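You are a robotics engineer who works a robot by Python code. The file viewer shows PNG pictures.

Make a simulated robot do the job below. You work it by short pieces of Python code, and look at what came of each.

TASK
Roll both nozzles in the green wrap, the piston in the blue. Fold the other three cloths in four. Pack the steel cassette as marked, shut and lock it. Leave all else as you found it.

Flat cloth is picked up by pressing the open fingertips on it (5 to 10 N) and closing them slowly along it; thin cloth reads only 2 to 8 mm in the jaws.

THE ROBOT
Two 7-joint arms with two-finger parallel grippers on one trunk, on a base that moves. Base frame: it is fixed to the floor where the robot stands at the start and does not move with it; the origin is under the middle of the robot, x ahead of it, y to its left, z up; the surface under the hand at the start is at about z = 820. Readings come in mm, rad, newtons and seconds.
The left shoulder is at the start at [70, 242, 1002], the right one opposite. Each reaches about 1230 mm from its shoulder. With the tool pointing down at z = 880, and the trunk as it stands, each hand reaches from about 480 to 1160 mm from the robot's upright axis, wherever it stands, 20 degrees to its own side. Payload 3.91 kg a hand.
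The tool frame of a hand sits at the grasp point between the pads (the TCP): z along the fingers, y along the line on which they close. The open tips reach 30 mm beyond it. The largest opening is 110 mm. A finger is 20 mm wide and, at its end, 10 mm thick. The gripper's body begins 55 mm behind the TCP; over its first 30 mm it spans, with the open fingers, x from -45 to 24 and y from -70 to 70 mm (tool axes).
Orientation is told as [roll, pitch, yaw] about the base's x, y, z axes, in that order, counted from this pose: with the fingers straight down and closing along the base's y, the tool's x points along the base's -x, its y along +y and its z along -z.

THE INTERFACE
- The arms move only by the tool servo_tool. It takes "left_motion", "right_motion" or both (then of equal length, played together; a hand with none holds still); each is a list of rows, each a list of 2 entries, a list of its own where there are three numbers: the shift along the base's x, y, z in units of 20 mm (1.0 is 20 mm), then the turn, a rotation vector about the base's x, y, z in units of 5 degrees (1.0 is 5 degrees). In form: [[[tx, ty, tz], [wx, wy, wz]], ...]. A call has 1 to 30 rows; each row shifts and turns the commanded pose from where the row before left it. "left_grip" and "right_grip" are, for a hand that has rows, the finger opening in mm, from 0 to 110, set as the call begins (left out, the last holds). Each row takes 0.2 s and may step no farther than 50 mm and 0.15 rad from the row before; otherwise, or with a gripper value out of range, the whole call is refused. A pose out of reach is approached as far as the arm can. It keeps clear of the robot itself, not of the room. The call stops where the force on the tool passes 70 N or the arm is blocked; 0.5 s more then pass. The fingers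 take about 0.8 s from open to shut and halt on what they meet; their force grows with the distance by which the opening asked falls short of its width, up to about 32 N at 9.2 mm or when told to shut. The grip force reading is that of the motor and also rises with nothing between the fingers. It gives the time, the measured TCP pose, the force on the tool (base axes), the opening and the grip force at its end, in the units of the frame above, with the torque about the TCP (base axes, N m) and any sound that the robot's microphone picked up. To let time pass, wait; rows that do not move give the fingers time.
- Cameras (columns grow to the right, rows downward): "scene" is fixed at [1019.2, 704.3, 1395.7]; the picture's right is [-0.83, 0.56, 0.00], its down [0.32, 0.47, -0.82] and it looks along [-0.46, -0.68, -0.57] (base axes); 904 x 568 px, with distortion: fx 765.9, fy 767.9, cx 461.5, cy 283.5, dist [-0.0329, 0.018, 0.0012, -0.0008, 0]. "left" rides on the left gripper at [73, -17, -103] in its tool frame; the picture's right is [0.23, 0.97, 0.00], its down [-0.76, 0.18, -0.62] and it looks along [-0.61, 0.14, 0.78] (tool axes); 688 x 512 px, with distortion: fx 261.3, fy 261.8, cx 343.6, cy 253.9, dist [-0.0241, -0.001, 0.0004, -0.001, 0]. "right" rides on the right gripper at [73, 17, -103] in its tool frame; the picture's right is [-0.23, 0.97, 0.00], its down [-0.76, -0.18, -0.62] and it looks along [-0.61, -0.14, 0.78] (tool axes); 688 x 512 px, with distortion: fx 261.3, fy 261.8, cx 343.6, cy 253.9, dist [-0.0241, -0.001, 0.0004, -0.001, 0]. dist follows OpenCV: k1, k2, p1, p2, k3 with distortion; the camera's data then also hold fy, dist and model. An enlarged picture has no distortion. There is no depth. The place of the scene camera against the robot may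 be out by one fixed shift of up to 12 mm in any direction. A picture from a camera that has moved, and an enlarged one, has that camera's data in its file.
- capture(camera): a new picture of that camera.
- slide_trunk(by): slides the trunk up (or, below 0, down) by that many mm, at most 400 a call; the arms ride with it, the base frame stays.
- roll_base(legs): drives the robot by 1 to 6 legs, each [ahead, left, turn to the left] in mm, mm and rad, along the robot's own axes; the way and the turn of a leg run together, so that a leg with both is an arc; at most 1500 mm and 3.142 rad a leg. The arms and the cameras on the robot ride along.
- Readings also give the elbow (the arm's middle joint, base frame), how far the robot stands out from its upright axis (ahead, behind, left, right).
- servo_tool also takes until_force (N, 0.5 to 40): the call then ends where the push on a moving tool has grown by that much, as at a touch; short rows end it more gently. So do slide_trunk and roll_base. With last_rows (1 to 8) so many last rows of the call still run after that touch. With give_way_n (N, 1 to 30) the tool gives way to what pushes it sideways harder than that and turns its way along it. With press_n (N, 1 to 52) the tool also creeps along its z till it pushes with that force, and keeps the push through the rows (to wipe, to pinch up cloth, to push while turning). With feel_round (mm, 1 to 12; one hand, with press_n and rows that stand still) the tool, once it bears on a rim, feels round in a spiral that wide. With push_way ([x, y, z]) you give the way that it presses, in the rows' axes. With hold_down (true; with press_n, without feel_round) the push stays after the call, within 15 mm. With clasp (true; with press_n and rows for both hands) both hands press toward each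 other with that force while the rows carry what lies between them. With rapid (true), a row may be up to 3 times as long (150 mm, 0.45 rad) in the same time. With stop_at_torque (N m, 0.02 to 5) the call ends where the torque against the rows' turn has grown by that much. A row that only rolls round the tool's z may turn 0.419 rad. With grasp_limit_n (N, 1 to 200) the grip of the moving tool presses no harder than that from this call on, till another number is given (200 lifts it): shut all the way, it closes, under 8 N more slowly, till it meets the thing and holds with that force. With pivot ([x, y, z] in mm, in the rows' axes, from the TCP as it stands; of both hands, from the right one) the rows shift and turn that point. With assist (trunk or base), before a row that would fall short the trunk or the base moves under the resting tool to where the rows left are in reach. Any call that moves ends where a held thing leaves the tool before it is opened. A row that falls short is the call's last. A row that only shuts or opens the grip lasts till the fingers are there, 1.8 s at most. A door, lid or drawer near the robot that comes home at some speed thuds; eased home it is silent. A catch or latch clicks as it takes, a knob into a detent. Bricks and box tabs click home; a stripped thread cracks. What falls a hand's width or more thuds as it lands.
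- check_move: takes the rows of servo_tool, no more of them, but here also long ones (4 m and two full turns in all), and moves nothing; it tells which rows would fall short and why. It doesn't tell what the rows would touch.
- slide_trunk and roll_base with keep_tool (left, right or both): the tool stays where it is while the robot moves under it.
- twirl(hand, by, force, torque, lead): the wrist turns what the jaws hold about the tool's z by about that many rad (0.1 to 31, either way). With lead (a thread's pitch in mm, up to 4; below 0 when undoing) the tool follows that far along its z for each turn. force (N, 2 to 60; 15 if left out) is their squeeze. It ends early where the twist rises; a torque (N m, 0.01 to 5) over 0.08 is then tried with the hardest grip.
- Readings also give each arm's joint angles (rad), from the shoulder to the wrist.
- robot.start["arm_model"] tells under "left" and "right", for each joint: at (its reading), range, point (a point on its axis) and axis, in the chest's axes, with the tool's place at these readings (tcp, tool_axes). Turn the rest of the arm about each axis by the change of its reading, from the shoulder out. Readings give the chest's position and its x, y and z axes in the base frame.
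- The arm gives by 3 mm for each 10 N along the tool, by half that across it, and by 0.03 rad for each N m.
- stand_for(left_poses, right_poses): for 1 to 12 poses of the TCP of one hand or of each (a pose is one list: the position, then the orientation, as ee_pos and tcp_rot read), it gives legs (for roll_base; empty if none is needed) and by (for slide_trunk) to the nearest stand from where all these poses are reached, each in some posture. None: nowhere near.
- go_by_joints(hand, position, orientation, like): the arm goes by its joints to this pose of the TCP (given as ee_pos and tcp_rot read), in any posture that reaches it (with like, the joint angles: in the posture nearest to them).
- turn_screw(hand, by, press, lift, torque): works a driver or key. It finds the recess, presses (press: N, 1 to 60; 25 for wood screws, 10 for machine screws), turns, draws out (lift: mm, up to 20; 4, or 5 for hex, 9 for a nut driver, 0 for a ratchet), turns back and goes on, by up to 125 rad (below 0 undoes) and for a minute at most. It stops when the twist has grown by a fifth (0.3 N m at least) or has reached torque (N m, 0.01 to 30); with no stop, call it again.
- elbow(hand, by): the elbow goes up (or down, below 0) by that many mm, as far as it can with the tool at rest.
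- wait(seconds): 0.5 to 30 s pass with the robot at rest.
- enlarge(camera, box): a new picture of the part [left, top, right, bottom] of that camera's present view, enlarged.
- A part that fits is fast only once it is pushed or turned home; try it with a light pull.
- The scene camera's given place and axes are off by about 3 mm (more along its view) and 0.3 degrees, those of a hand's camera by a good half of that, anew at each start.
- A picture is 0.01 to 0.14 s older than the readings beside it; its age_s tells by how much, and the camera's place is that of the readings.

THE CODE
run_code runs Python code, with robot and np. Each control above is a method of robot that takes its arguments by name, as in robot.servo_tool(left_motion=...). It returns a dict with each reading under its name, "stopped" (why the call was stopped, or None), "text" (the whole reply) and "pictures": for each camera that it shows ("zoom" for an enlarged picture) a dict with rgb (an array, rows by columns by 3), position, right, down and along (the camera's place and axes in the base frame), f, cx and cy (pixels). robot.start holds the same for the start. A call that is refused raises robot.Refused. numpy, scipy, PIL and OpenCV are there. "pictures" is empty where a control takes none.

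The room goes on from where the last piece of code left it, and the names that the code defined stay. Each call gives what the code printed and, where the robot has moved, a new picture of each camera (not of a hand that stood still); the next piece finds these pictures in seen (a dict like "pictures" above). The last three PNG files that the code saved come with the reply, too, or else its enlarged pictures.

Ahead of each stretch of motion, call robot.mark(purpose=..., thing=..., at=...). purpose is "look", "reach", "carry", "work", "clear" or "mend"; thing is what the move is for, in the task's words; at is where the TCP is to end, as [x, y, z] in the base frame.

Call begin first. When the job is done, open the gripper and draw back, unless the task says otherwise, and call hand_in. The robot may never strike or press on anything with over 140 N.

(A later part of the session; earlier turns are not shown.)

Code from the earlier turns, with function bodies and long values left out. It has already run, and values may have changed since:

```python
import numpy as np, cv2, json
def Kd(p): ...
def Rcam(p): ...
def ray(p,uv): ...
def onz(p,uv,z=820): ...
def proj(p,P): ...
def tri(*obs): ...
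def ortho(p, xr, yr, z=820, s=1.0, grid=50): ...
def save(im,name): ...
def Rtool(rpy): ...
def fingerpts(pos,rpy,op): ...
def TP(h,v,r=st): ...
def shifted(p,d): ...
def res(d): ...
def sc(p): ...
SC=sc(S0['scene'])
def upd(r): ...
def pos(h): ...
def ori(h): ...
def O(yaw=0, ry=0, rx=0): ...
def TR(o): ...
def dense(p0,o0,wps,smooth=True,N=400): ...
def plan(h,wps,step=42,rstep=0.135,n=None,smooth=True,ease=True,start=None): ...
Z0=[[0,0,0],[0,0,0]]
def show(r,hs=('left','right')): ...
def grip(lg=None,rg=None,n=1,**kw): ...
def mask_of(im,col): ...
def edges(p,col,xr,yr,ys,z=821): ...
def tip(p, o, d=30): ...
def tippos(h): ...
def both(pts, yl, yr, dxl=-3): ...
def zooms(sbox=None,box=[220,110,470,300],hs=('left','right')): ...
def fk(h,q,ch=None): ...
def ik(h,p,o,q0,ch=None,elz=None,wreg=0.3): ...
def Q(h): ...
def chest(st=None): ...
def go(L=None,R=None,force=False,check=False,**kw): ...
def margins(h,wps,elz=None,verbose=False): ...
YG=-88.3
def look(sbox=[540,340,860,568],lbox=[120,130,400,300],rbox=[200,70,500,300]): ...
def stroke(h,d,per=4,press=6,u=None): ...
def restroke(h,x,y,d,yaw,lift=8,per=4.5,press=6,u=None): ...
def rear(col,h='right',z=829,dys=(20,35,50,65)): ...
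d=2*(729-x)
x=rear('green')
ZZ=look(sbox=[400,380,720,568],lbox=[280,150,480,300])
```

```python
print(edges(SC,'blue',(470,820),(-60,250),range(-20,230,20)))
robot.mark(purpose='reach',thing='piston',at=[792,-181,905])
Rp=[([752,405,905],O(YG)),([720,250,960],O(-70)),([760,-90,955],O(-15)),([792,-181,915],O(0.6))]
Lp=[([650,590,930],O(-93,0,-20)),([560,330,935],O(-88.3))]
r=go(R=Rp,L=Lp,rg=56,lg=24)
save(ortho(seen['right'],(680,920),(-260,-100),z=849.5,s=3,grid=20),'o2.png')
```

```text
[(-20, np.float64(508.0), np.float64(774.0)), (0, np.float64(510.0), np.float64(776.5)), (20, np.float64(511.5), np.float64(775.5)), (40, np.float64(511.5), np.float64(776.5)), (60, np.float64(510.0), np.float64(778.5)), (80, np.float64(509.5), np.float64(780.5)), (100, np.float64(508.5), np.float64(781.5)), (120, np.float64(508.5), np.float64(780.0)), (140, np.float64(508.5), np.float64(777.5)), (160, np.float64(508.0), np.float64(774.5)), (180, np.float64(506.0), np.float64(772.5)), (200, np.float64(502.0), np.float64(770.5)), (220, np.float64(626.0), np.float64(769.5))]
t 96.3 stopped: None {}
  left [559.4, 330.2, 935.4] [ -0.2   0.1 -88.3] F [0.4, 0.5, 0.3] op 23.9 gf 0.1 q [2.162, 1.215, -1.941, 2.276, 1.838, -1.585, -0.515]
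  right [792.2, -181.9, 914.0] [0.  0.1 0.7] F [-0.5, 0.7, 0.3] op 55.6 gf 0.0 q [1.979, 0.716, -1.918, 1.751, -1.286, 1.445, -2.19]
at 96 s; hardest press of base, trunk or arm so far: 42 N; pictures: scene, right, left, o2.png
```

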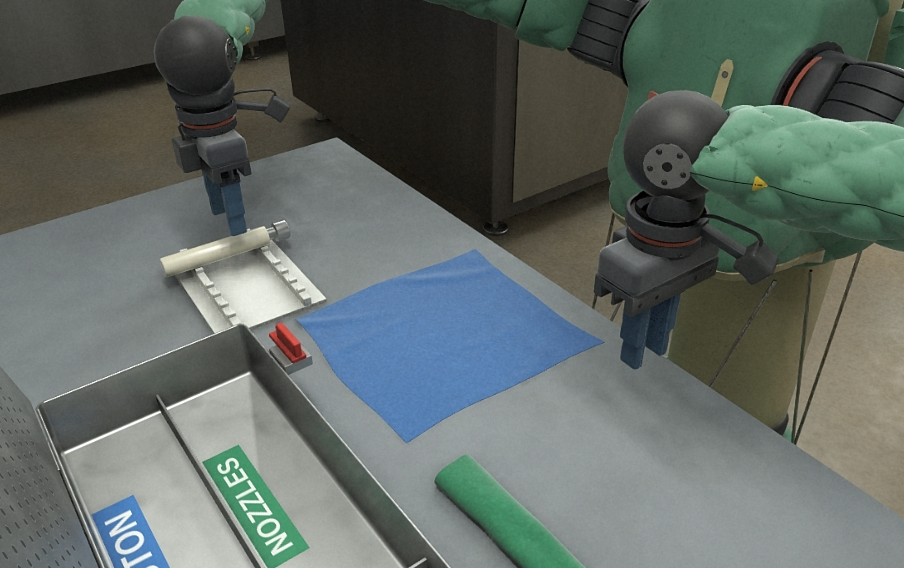

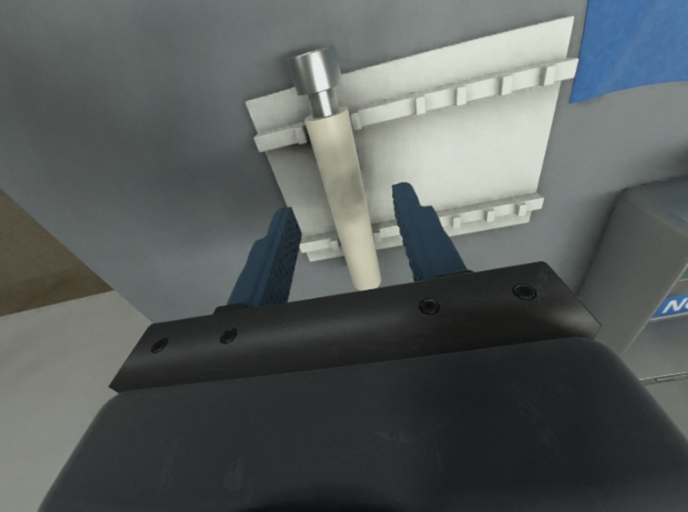

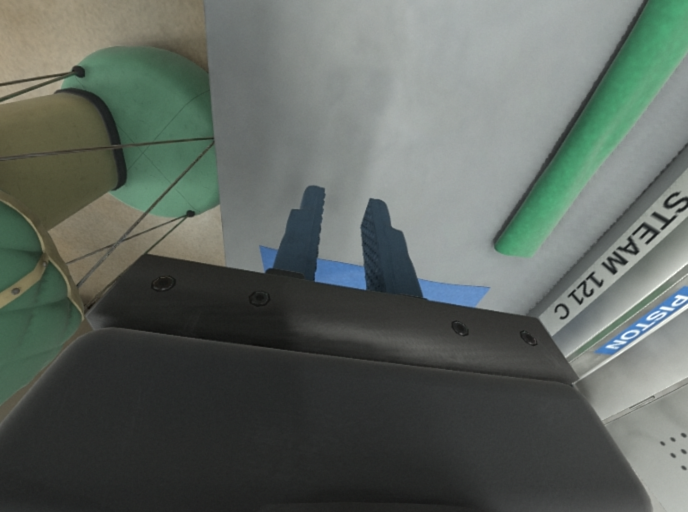

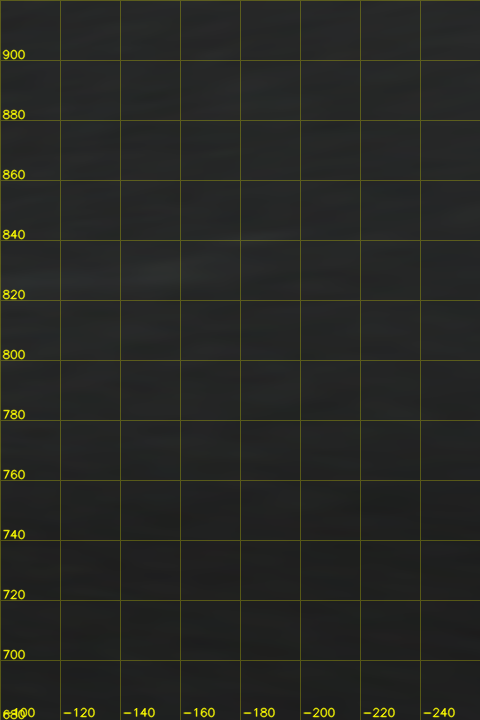

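```python
a=onz(seen['right'],(327,116),849.5);b=onz(seen['right'],(368,284),849.5);print(a,b)
yy=np.interp(792,[a[0],b[0]],[a[1],b[1]]);print(yy)
assert abs(yy+182)<4
robot.mark(purpose='reach',thing='piston',at=[792,yy,870])
r=go(R=[([792,yy,870],O(0.6))],step=18)
r=grip(rg=0)
assert 22<r['right_opening']<34
robot.mark(purpose='carry',thing='piston',at=[589,106,860])
r=go(R=[([791,yy+1,915],O(0.6)),([690,-50,935],O(-42)),([595,95,905],O(-85)),([589,106,872],O(-88.3))])
```

```text
[ 748.47301418 -182.21424981  849.5       ] [ 889.52484776 -180.70002827  849.5       ]
-181.74697832645614
t 97.7 stopped: None {}
  right [791.1, -181.5, 870.2] [-0.1  0.1  0.6] F [0.1, -0.1, -0.1] op 55.6 gf 0.1 q [1.943, 0.716, -1.948, 1.766, -1.325, 1.395, -2.176]
t 98.6 stopped: None {}
  right [791.7, -181.8, 869.6] [-0.2  0.2  0.7] F [-0.7, 0.1, -0.1] op 25.3 gf 32.1 q [1.941, 0.714, -1.948, 1.765, -1.325, 1.396, -2.176]
t 101.9 stopped: None {}
  right [589.0, 106.7, 871.9] [  0.3  -0.2 -88.3] F [0.0, 0.0, -3.7] op 25.3 gf 31.8 q [2.129, 0.265, -2.007, 2.016, -1.175, 1.126, -0.059]
at 102 s; hardest press of base, trunk or arm so far: 42 N; pictures: scene, right
```

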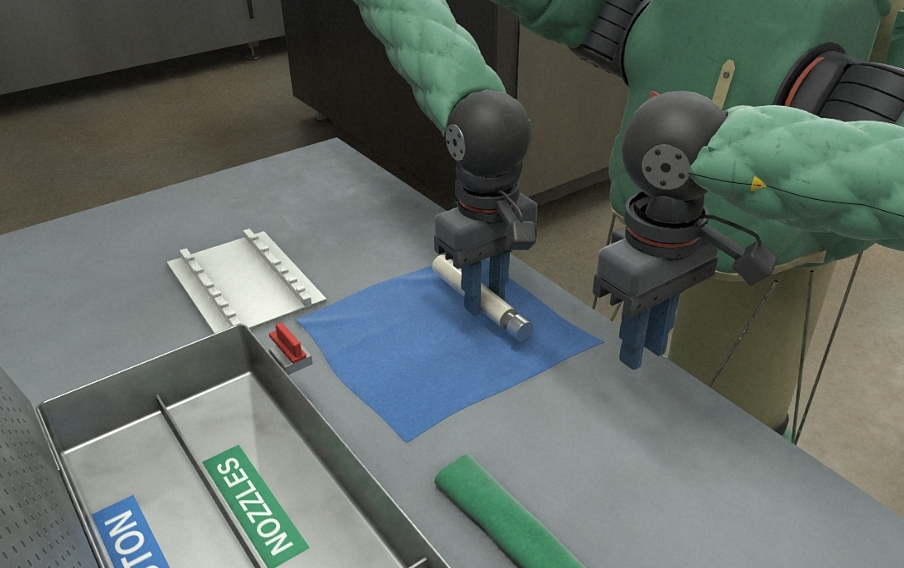

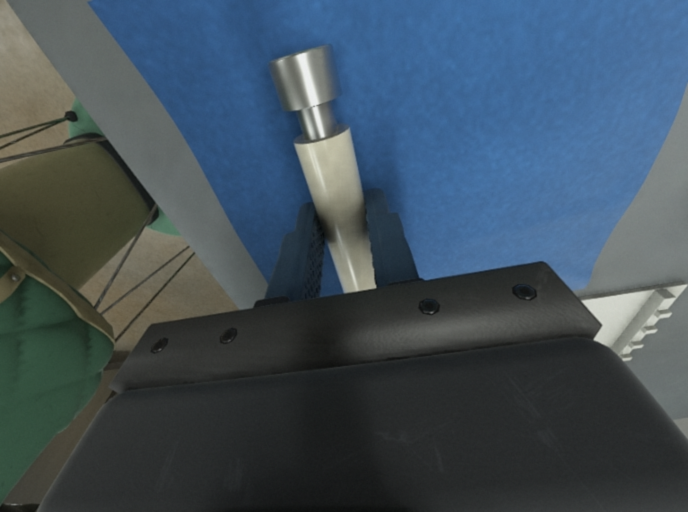

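```python
r=go(R=[([585,106,859],O(-88.3))],step=10)
r=go(R=[([585,106,852],O(-88.3))],step=1.6,ease=False,until_force=3.5)
robot.mark(purpose='clear',thing='piston',at=[585,106,890])
r=grip(rg=36,n=2)
r=go(R=[([585,104,893],O(-88.3))],step=18)
print(onz(robot.capture(camera='right')['pictures']['right'],(344,100),834))
Lp=[([535,230,900],O(-88.3)),([521,184,866],O(-88.3))];Rp=[([545,45,895],O(-88.3)),([526,8,866],O(-88.3))]
go(L=Lp,R=Rp,check=True)
```

```text
t 102.6 stopped: None {}
  right [584.7, 105.4, 859.3] [ -0.1   0.1 -88.2] F [0.0, -0.2, -4.1] op 25.3 gf 31.6 q [2.114, 0.267, -2.014, 2.026, -1.189, 1.112, -0.049]
t 104.3 stopped: stopped in row 5 (right hand): the force on the tool changed by as much as was asked; the commanded pose now lies on the row's line, as far along as the tool got {}
  right [585.4, 105.8, 854.1] [ -0.1   0.2 -88.2] F [0.6, 0.2, -1.3] op 25.3 gf 32.2 q [2.107, 0.264, -2.018, 2.025, -1.197, 1.107, -0.045]
t 105.0 stopped: None {}
  right [585.9, 105.8, 853.6] [ -0.2   0.1 -88.2] F [0.0, -0.3, 0.1] op 36.3 gf 0.1 q [2.107, 0.264, -2.018, 2.023, -1.196, 1.108, -0.047]
t 106.4 stopped: None {}
  right [584.4, 103.8, 893.5] [  0.1  -0.3 -88.2] F [-0.4, 0.4, -0.5] op 36.3 gf 0.0 q [2.142, 0.283, -1.977, 2.019, -1.15, 1.161, -0.066]
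[595.50376737 154.21151989 834.        ]
CHECK every row is in reach {'left': ((0.12, 4), 0.0, 1118), 'right': ((0.26, 4), 0.0, 1120)}
at 106 s; hardest press of base, trunk or arm so far: 42 N; pictures: scene, right
```

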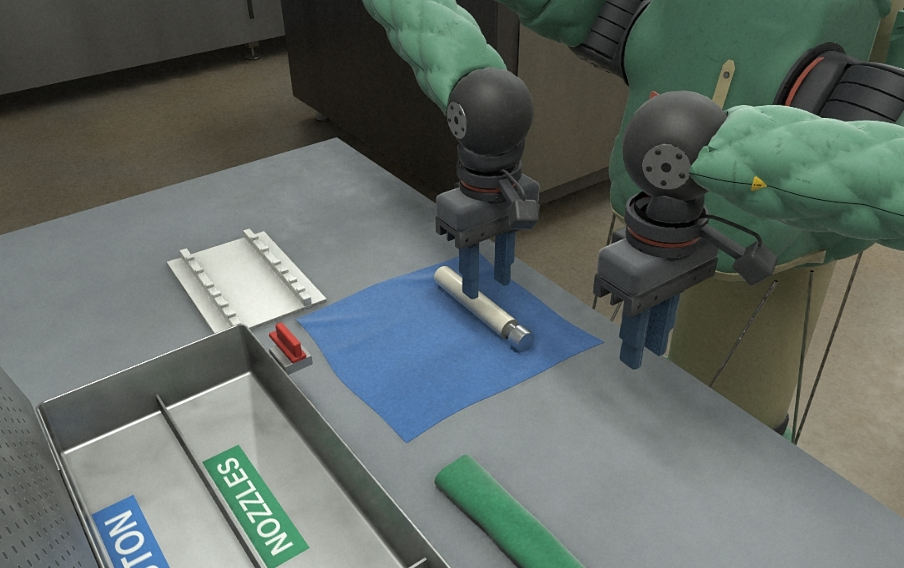

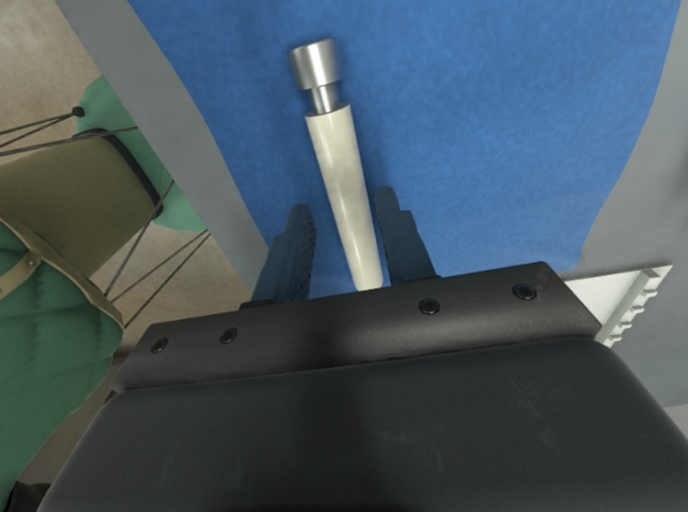

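```python
robot.mark(purpose='reach',thing='near edge of the blue wrap',at=[527,8,854])
Lp=[([535,230,900],O(-88.3)),([522,184,866],O(-88.3))];Rp=[([545,45,895],O(-88.3)),([527.5,8,866],O(-88.3))]
r=go(L=Lp,R=Rp,lg=24,rg=24,quiet=True)
r=go(L=[([522,184,853],O(-88.3))],R=[([527.5,8,853],O(-88.3))],step=10)
robot.mark(purpose='work',thing='pinch the edge of the blue wrap',at=[527,8,851])
def pinch(hs,g0,press=7,steps=None):
    a=lambda g:{('lg' if h=='left' else 'rg'):g for h in hs}
    grip(**a(g0),n=4,press_n=press)
    for g in (steps or np.arange(g0-7,8,-7)): 
        r=upd(robot.servo_tool(**{h+'_motion':[Z0] for h in hs},**{h+'_grip':float(g) for h in hs},press_n=press))
    return grip(**a(0),n=1,press_n=press)
r=pinch(('left','right'),24)
ZZ=look(sbox=[380,200,700,420],lbox=[220,100,470,300],rbox=[220,100,470,300])
```

```text
t 108.8 stopped: None {}
  left [522.0, 183.8, 853.4] [  0.2   0.  -88.4] F [0.0, 0.4, -0.6] op 23.9 gf 0.1 q [2.042, 0.934, -1.976, 2.396, 1.735, -1.36, -0.152]
  right [527.4, 7.5, 853.5] [  0.    0.4 -88.2] F [0.4, -0.1, 0.0] op 24.4 gf 0.0 q [2.162, 0.445, -2.061, 2.255, -1.264, 1.087, 0.002]
t 109.9 stopped: None {}
  left [522.2, 183.8, 851.4] [  0.    0.  -88.4] F [-1.0, 1.2, 8.3] op 23.9 gf 0.2 q [2.035, 0.934, -1.976, 2.393, 1.735, -1.36, -0.155]
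  right [527.5, 8.0, 851.1] [ -0.1   0.3 -88.2] F [-1.2, -0.5, 7.4] op 24.4 gf 0.0 q [2.157, 0.442, -2.063, 2.251, -1.267, 1.087, 0.002]
t 117.3 stopped: None {}
  left [522.7, 184.0, 851.4] [ -0.2  -0.2 -88.5] F [-0.1, -0.4, 7.0] op 2.1 gf 5.7 q [2.033, 0.935, -1.974, 2.391, 1.737, -1.36, -0.161]
  right [528.0, 7.9, 851.1] [ -0.3   0.2 -88.2] F [0.2, 1.6, 5.9] op 2.0 gf 12.4 q [2.154, 0.443, -2.061, 2.25, -1.265, 1.093, 0.0]
at 117 s; hardest press of base, trunk or arm so far: 42 N; pictures: scene, right, left, 180_zoom.png, 181_zoom.png, 182_zoom.png
```

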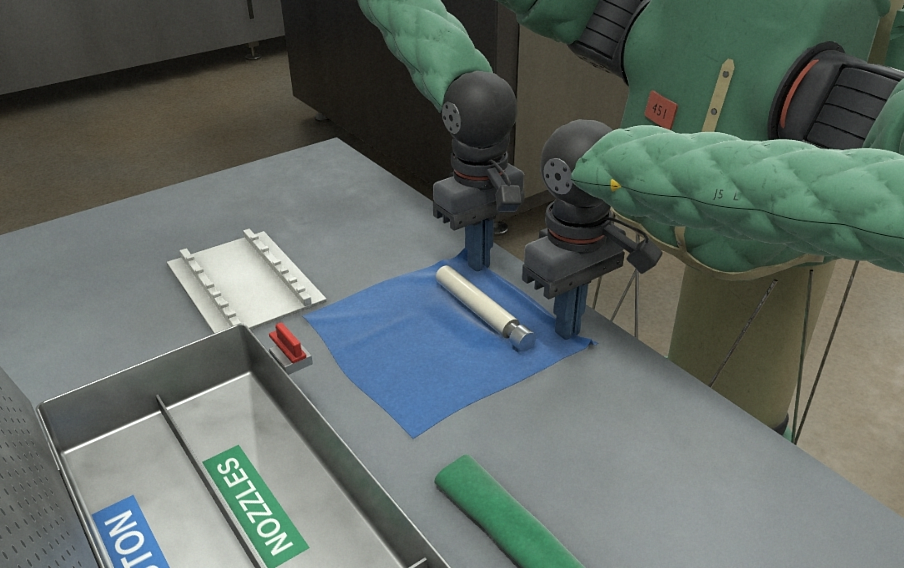

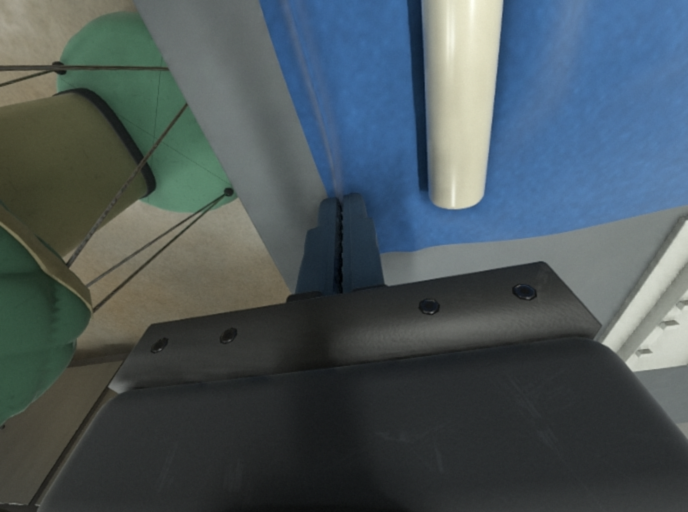

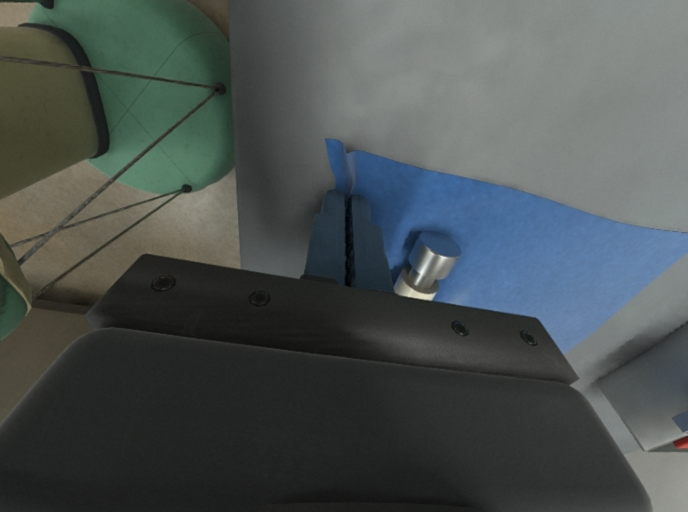

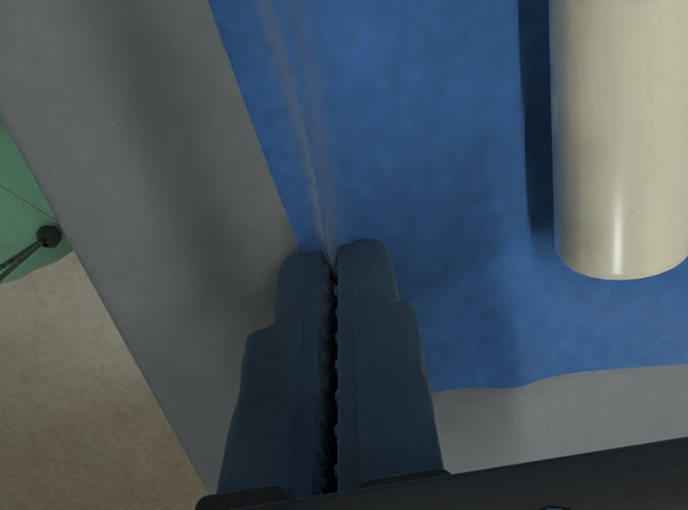

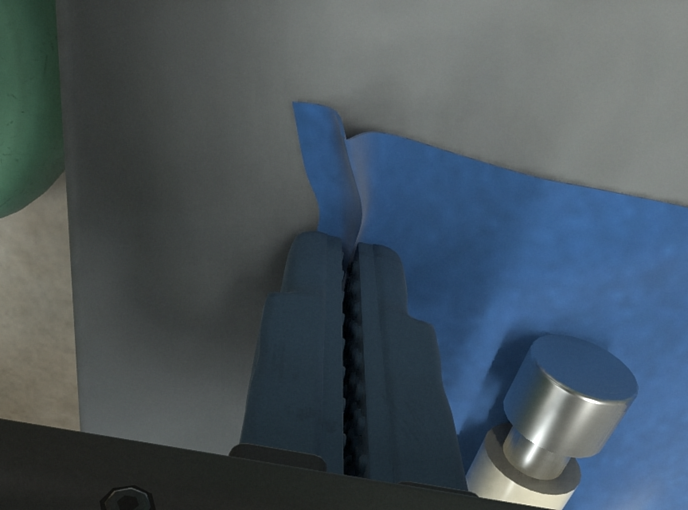

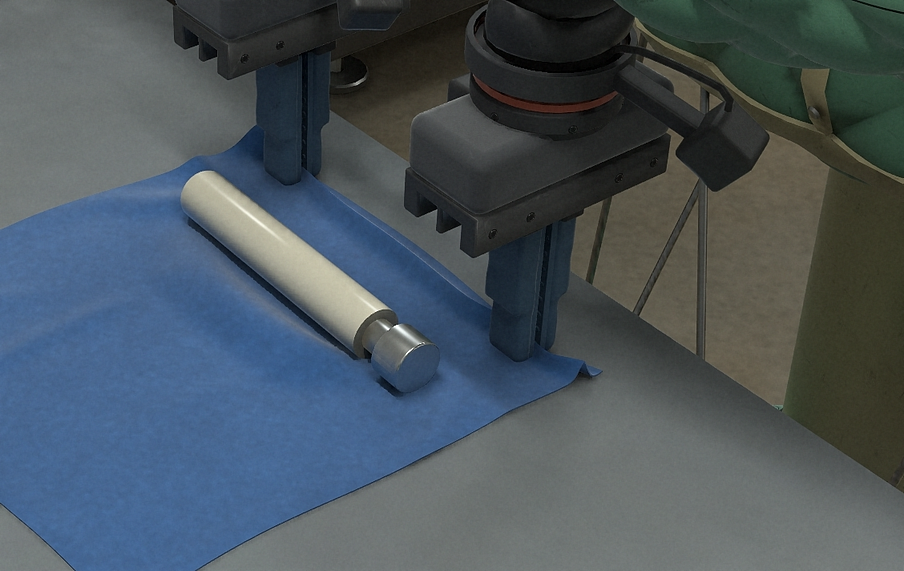

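```python
YL=YR=-88.3
robot.mark(purpose='work',thing='fold the blue wrap over the piston',at=[602,8,883])
W=both([(534,842,0),(548,855,3),(570,861,9),(588,857,15),(595,854,18)],184,8,dxl=-5.3)
r=go(**W,step=11,rstep=0.06)
robot.mark(purpose='clear',thing='edge of the blue wrap',at=pos('right').tolist())
r=grip(lg=46,rg=46,n=3)
ZZ=look(sbox=[380,200,700,420],lbox=[220,100,470,300],rbox=[200,50,500,300])
```

```text
t 120.1 stopped: None {}
  left [598.1, 183.9, 879.7] [-17.8   0.7 -88.2] F [0.5, 0.4, 0.3] op 2.1 gf 5.3 q [1.99, 0.846, -1.936, 2.1, 2.065, -1.522, -0.384]
  right [603.2, 8.0, 880.7] [-17.5   0.6 -88.4] F [-0.4, -0.1, -0.3] op 2.0 gf 11.7 q [2.046, 0.464, -1.986, 1.976, -0.937, 1.316, -0.318]
t 121.5 stopped: None {}
  left [598.0, 183.8, 879.5] [-17.9   0.6 -88.1] F [0.1, 0.2, 0.0] op 45.9 gf 0.0 q [1.988, 0.848, -1.934, 2.1, 2.066, -1.522, -0.384]
  right [603.6, 8.7, 879.8] [-17.7   0.5 -88.4] F [-0.4, -0.2, -0.3] op 46.3 gf 0.1 q [2.044, 0.461, -1.986, 1.974, -0.937, 1.318, -0.318]
at 122 s; hardest press of base, trunk or arm so far: 42 N; pictures: scene, right, left, 187_zoom.png, 188_zoom.png, 189_zoom.png
```

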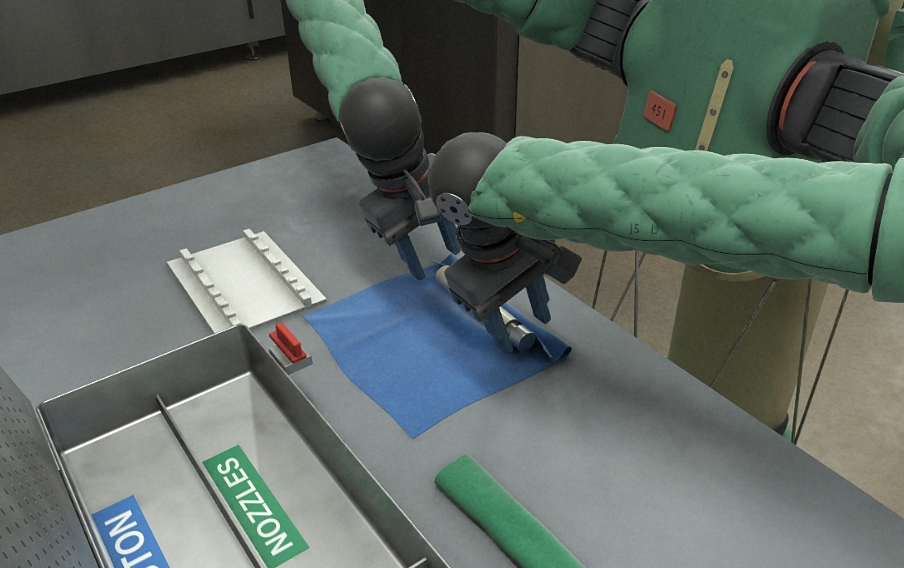

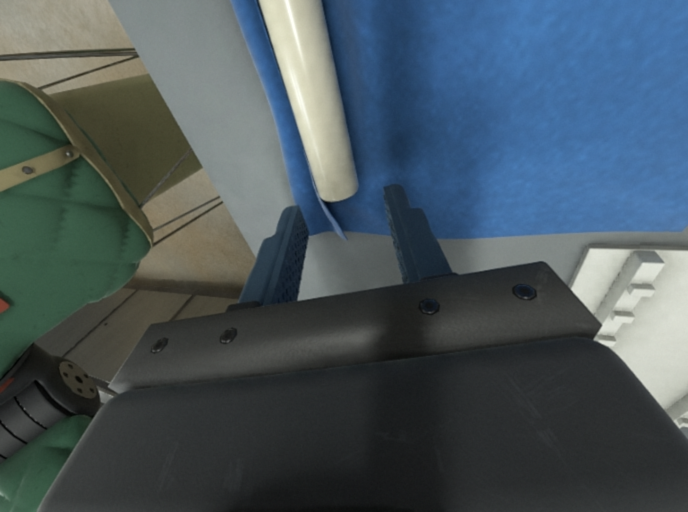

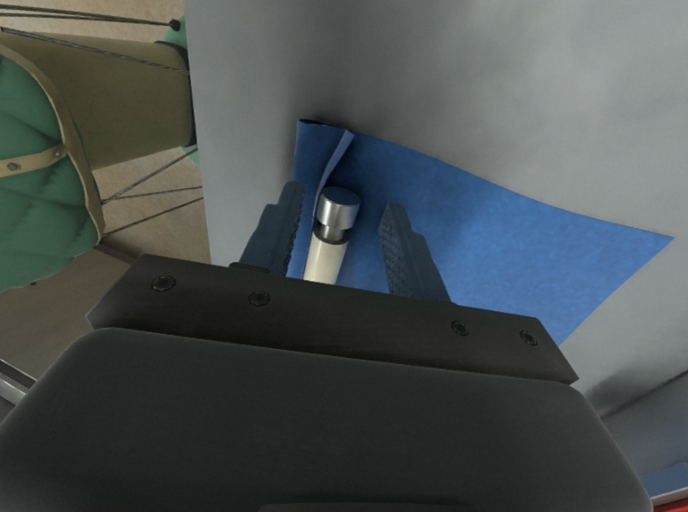

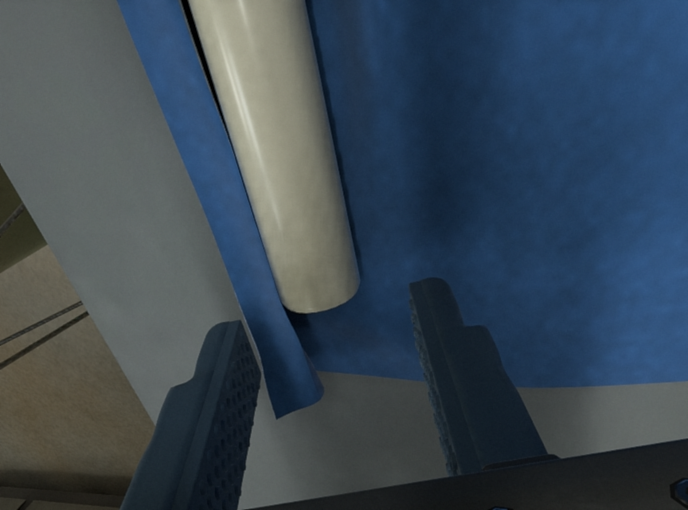

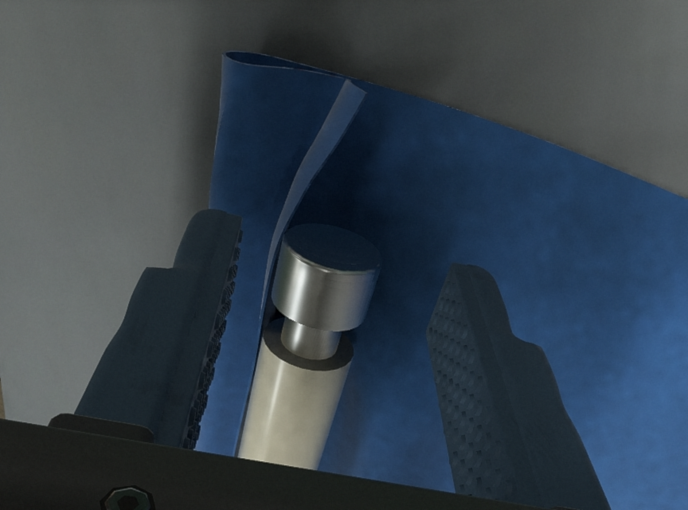

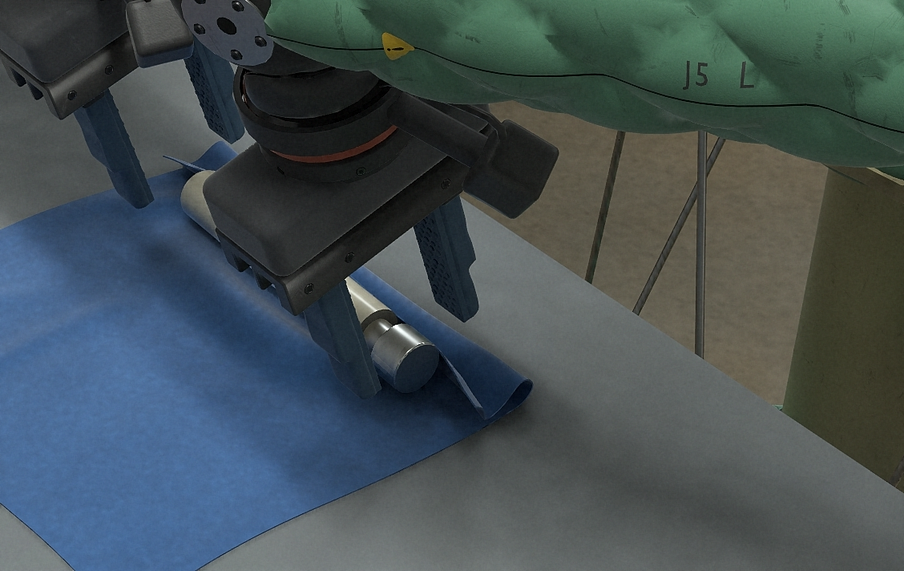

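```python
print('L corner',tri((ZZ['left'],(367,93)),(ZZ['scene'],(441,349))))
print('L crease',tri((ZZ['left'],(348,79)),(ZZ['scene'],(484,419))))
print('L fold',tri((ZZ['left'],(224,54)),(ZZ['scene'],(531,383))))
print('R corner',tri((ZZ['right'],(277,418)),(ZZ['scene'],(163,156))))
print('head',tri((ZZ['left'],(332,247)),(ZZ['scene'],(416,368))))
print(onz(ZZ['right'],(318,285),834),onz(ZZ['right'],(250,0),834))
A=robot.enlarge(camera='scene',box=[490,300,590,375])['pictures']['zoom']
B=robot.enlarge(camera='scene',box=[410,235,490,295])['pictures']['zoom']
C=robot.enlarge(camera='left',box=[280,110,400,220])['pictures']['zoom']
```

```text
L corner (array([595.86067102, 225.60395113, 878.6228603 ]), [8.632058909102456, 8.632058909102467])
L crease (array([574.07909986, 220.0280158 , 827.49634277]), [0.9184926965785737, 0.9184926965784029])
L fold (array([546.15749712, 217.29345438, 832.94545636]), [0.6912419049144921, 0.6912419049144931])
R corner (array([548.66461473, -66.46768143, 804.34609989]), [10.306656954080722, 10.306656954080747])
head (array([582.32717313, 182.91215107, 833.89663402]), [1.1307343228197666, 1.130734322819685])
[586.97426273  14.63168385 834.        ] [586.40370283  85.36905891 834.        ]
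at 122 s; hardest press of base, trunk or arm so far: 42 N; pictures: 191_zoom.png, 192_zoom.png, 193_zoom.png
```

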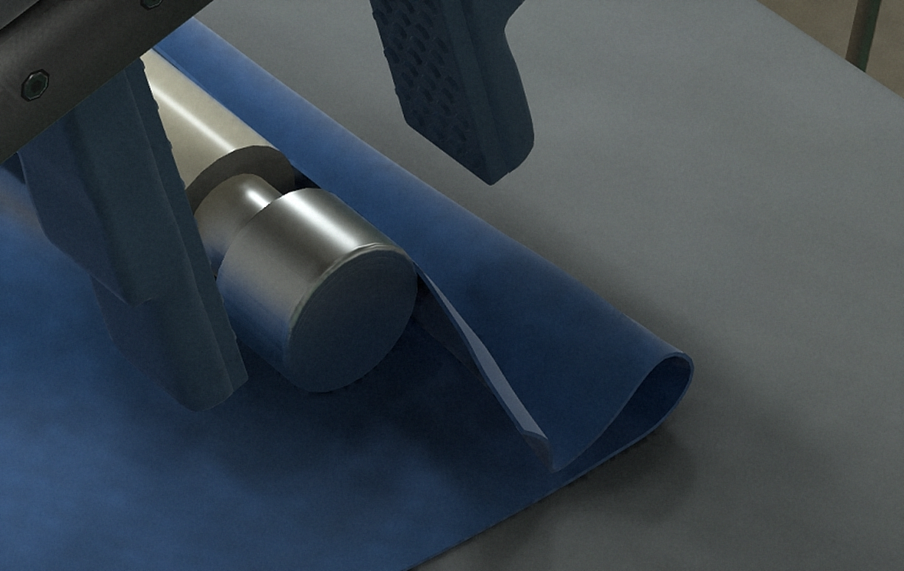

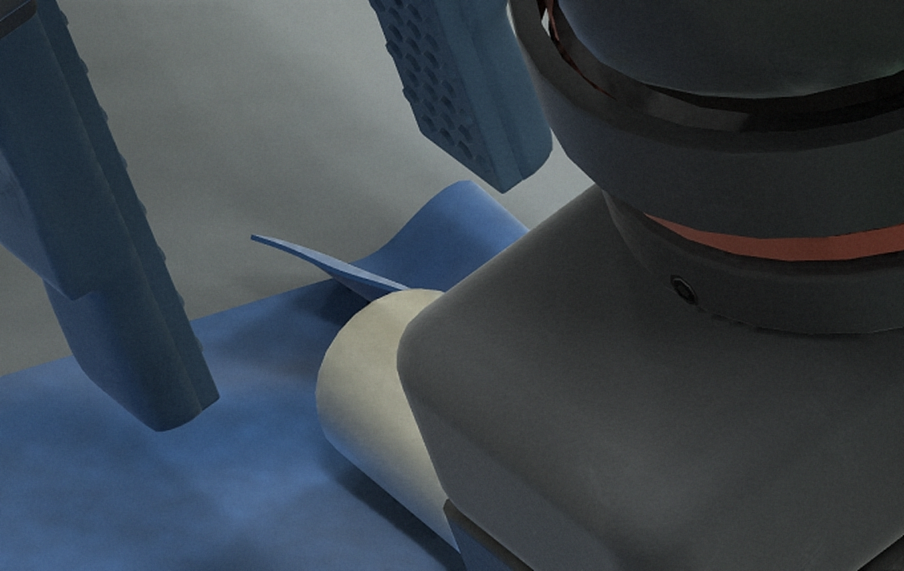

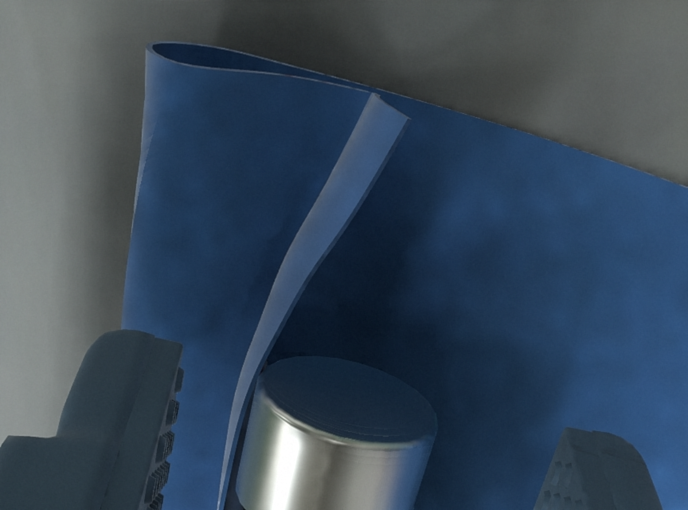

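```python
A=sc(A);B=sc(B)
print('L corner',tri((C,(409,118)),(A,(523,432))))
print('L crease',tri((C,(373,93)),(A,(553,470))))
for u in [(322,399),(277,418),(296,345),(305,365)]: print('R',u,tri((ZZ['right'],u),(B,(251,237))))
print('R crease',tri((ZZ['right'],(310,360)),(B,(335,280))))
print('L top near head',tri((C,(262,368)),(A,(415,262))))
D=robot.enlarge(camera='right',box=[280,170,380,260])['pictures']['zoom']
```

```text
L corner (array([581.32899854, 221.41131269, 838.9587429 ]), [0.7882768291300126, 0.7882768291300101])
L crease (array([573.52694426, 219.93841281, 827.04238899]), [0.7377636068471788, 0.7377636068470885])
R (322, 399) (array([573.01327861, -41.46396566, 821.31781613]), [1.4168089553342815, 1.4168089553342662])
R (277, 418) (array([548.84635309, -66.23739218, 804.60817576]), [10.313558453066848, 10.313558453066841])
R (296, 345) (array([595.4020558 ,   7.26628676, 858.82653524]), [7.829625093694577, 7.82962509369453])
R (305, 365) (array([587.81874634,  -8.31401828, 846.42071367]), [6.0497417718852065, 6.049741771885263])
R crease (array([574.76687859, -17.95339402, 827.49596051]), [0.5882810099436455, 0.5882810099435192])
L top near head (array([572.56432116, 186.41476371, 842.68901823]), [1.6673904219090971, 1.6673904219089757])
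at 122 s; hardest press of base, trunk or arm so far: 42 N; pictures: 194_zoom.png
```

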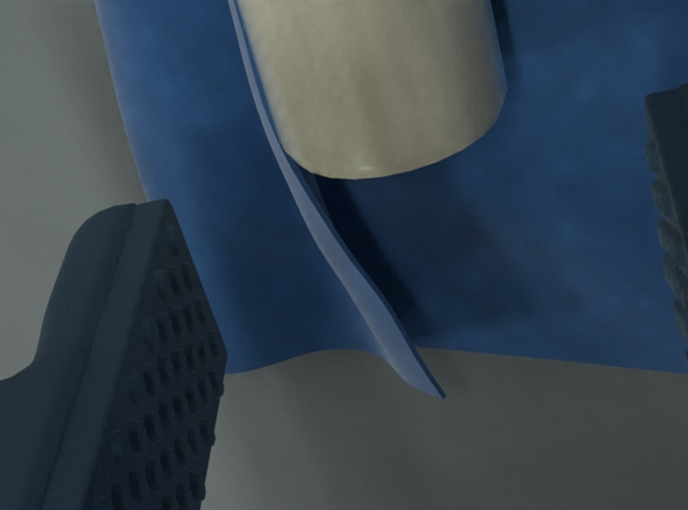

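```python
print('R corner',tri((D,(444,398)),(B,(251,237))))
print('R crease',tri((D,(375,352)),(B,(345,285))))
print('R top at piston end',[onz(D,(285,155),z).round(1) for z in(838,842)])
print('piston end',onz(D,(385,120),834))
print(pos('left'),pos('right'))
```

```text
R corner (array([584.42029733, -26.49988826, 833.34072476]), [0.6308150276580923, 0.6308150276581416])
R crease (array([566.61112762, -32.07591667, 815.49639525]), [1.3678825714100307, 1.3678825714100067])
R top at piston end [array([574.9,  10.6, 838. ]), array([577.1,  12.7, 842. ])]
piston end [586.06675514  12.31281445 834.        ]
[598.  183.8 879.5] [603.6   8.7 879.8]
at 122 s; hardest press of base, trunk or arm so far: 42 N; pictures: none, as the robot has not moved
```

```python
robot.mark(purpose='mend',thing='edge of the blue wrap',at=[577,-4,858])
r=go(L=[([588,200,880],O(-88.3,8)),([575,200,868],O(-88.3)),([575,200,857],O(-88.3))],R=[([591,-4,880],O(-88.3,8)),([577.5,-4,868],O(-88.3)),([577.5,-4,856],O(-88.3))],lg=24,rg=24,step=9,rstep=0.07)
r=grip(lg=0,rg=0,n=1)
ZZ=look(sbox=[380,200,700,420],lbox=[220,100,470,300],rbox=[200,50,500,300])
```

```text
t 124.0 stopped: None {}
  left [575.4, 200.4, 857.4] [  0.    0.2 -88.4] F [0.0, 0.0, -0.1] op 23.9 gf 0.0 q [2.028, 0.935, -1.976, 2.285, 1.747, -1.382, -0.265]
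  right [577.7, -4.2, 856.6] [ -0.2   0.  -88.3] F [-0.3, 0.0, 0.0] op 24.4 gf 0.0 q [2.142, 0.469, -2.073, 2.164, -1.246, 1.127, -0.106]
t 124.7 stopped: None {}
  left [575.6, 200.4, 857.2] [ -0.1   0.2 -88.4] F [0.1, 0.1, 0.3] op 1.7 gf 32.1 q [2.028, 0.935, -1.974, 2.283, 1.747, -1.381, -0.267]
  right [578.0, -4.2, 856.4] [ -0.3  -0.1 -88.3] F [-0.2, 0.2, 0.1] op 1.7 gf 32.1 q [2.142, 0.468, -2.073, 2.162, -1.246, 1.127, -0.108]
at 125 s; hardest press of base, trunk or arm so far: 42 N; pictures: scene, right, left, 198_zoom.png, 199_zoom.png, 200_zoom.png
```

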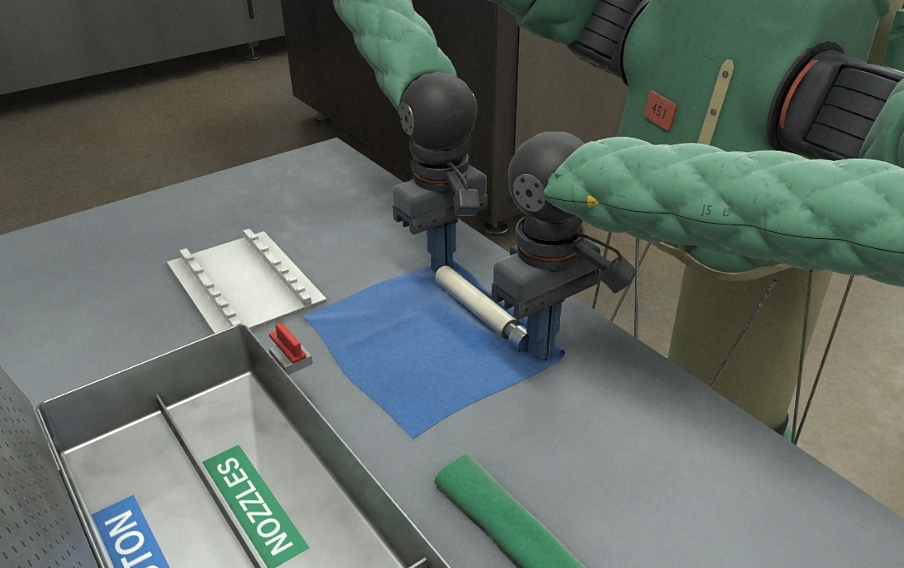

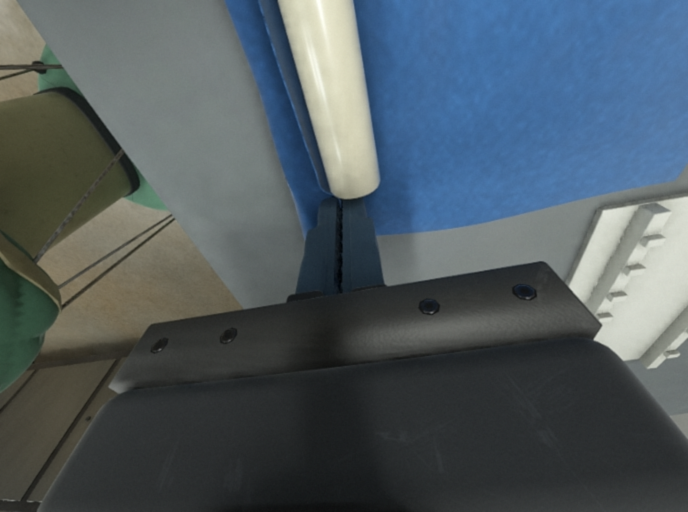

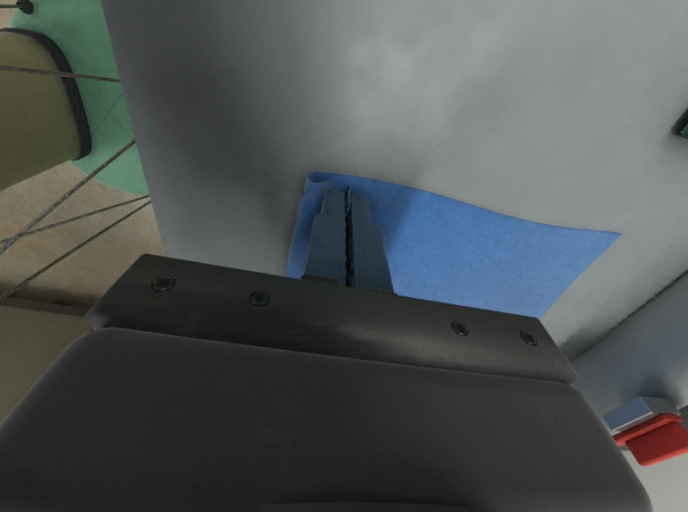

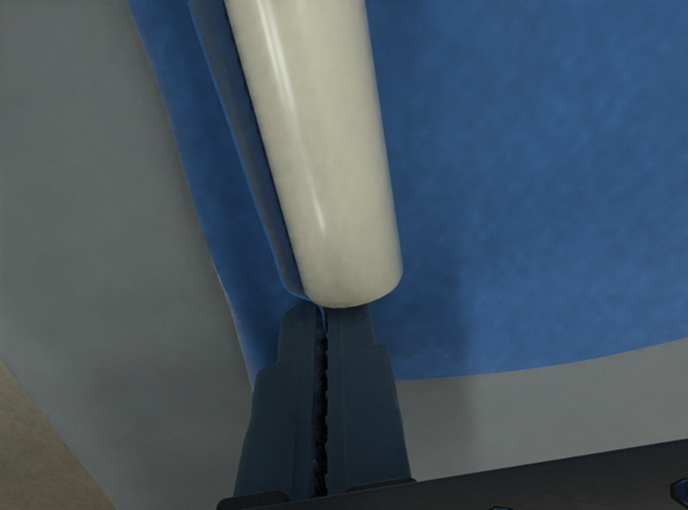

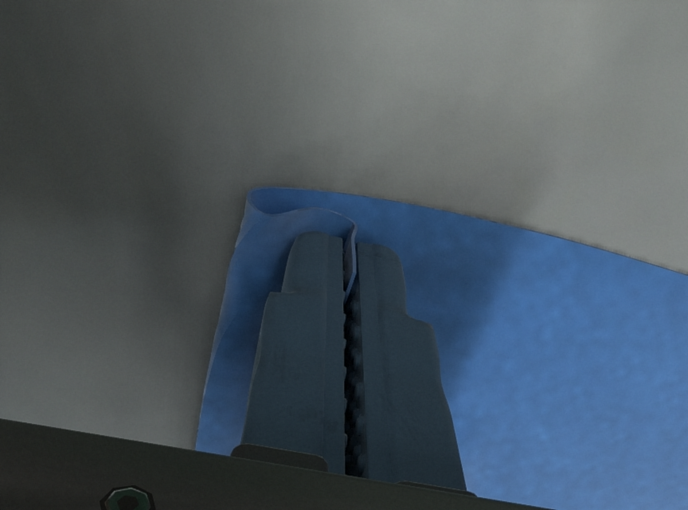

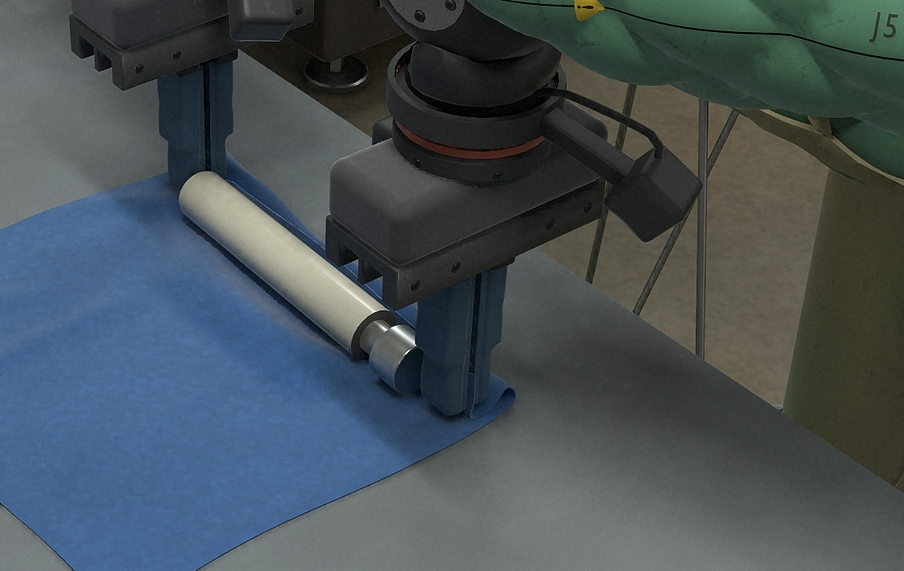

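```python
robot.mark(purpose='work',thing='fold the blue wrap over the piston',at=[620,-4,869])
W=both([(572,843,0),(574,859,0),(586,864,4),(604,857,10),(616,845,16),(618,839,20)],200.4,-4.2,dxl=-4)
r=go(**W,step=10,rstep=0.06)
ZZ=look(sbox=[380,200,700,420],lbox=[220,100,470,300],rbox=[200,50,500,300])
```

```text
t 127.6 stopped: None {}
  left [624.4, 200.2, 866.7] [-19.8   0.6 -88.5] F [-0.3, 0.3, -0.1] op 1.7 gf 32.1 q [1.974, 0.845, -1.96, 2.032, 2.073, -1.541, -0.461]
  right [628.4, -4.6, 867.0] [-19.9   0.6 -88.5] F [-0.2, -0.2, -0.4] op 1.7 gf 32.1 q [2.019, 0.469, -2.007, 1.918, -0.918, 1.344, -0.384]
at 128 s; hardest press of base, trunk or arm so far: 42 N; pictures: scene, right, left, 204_zoom.png, 205_zoom.png, 206_zoom.png
```

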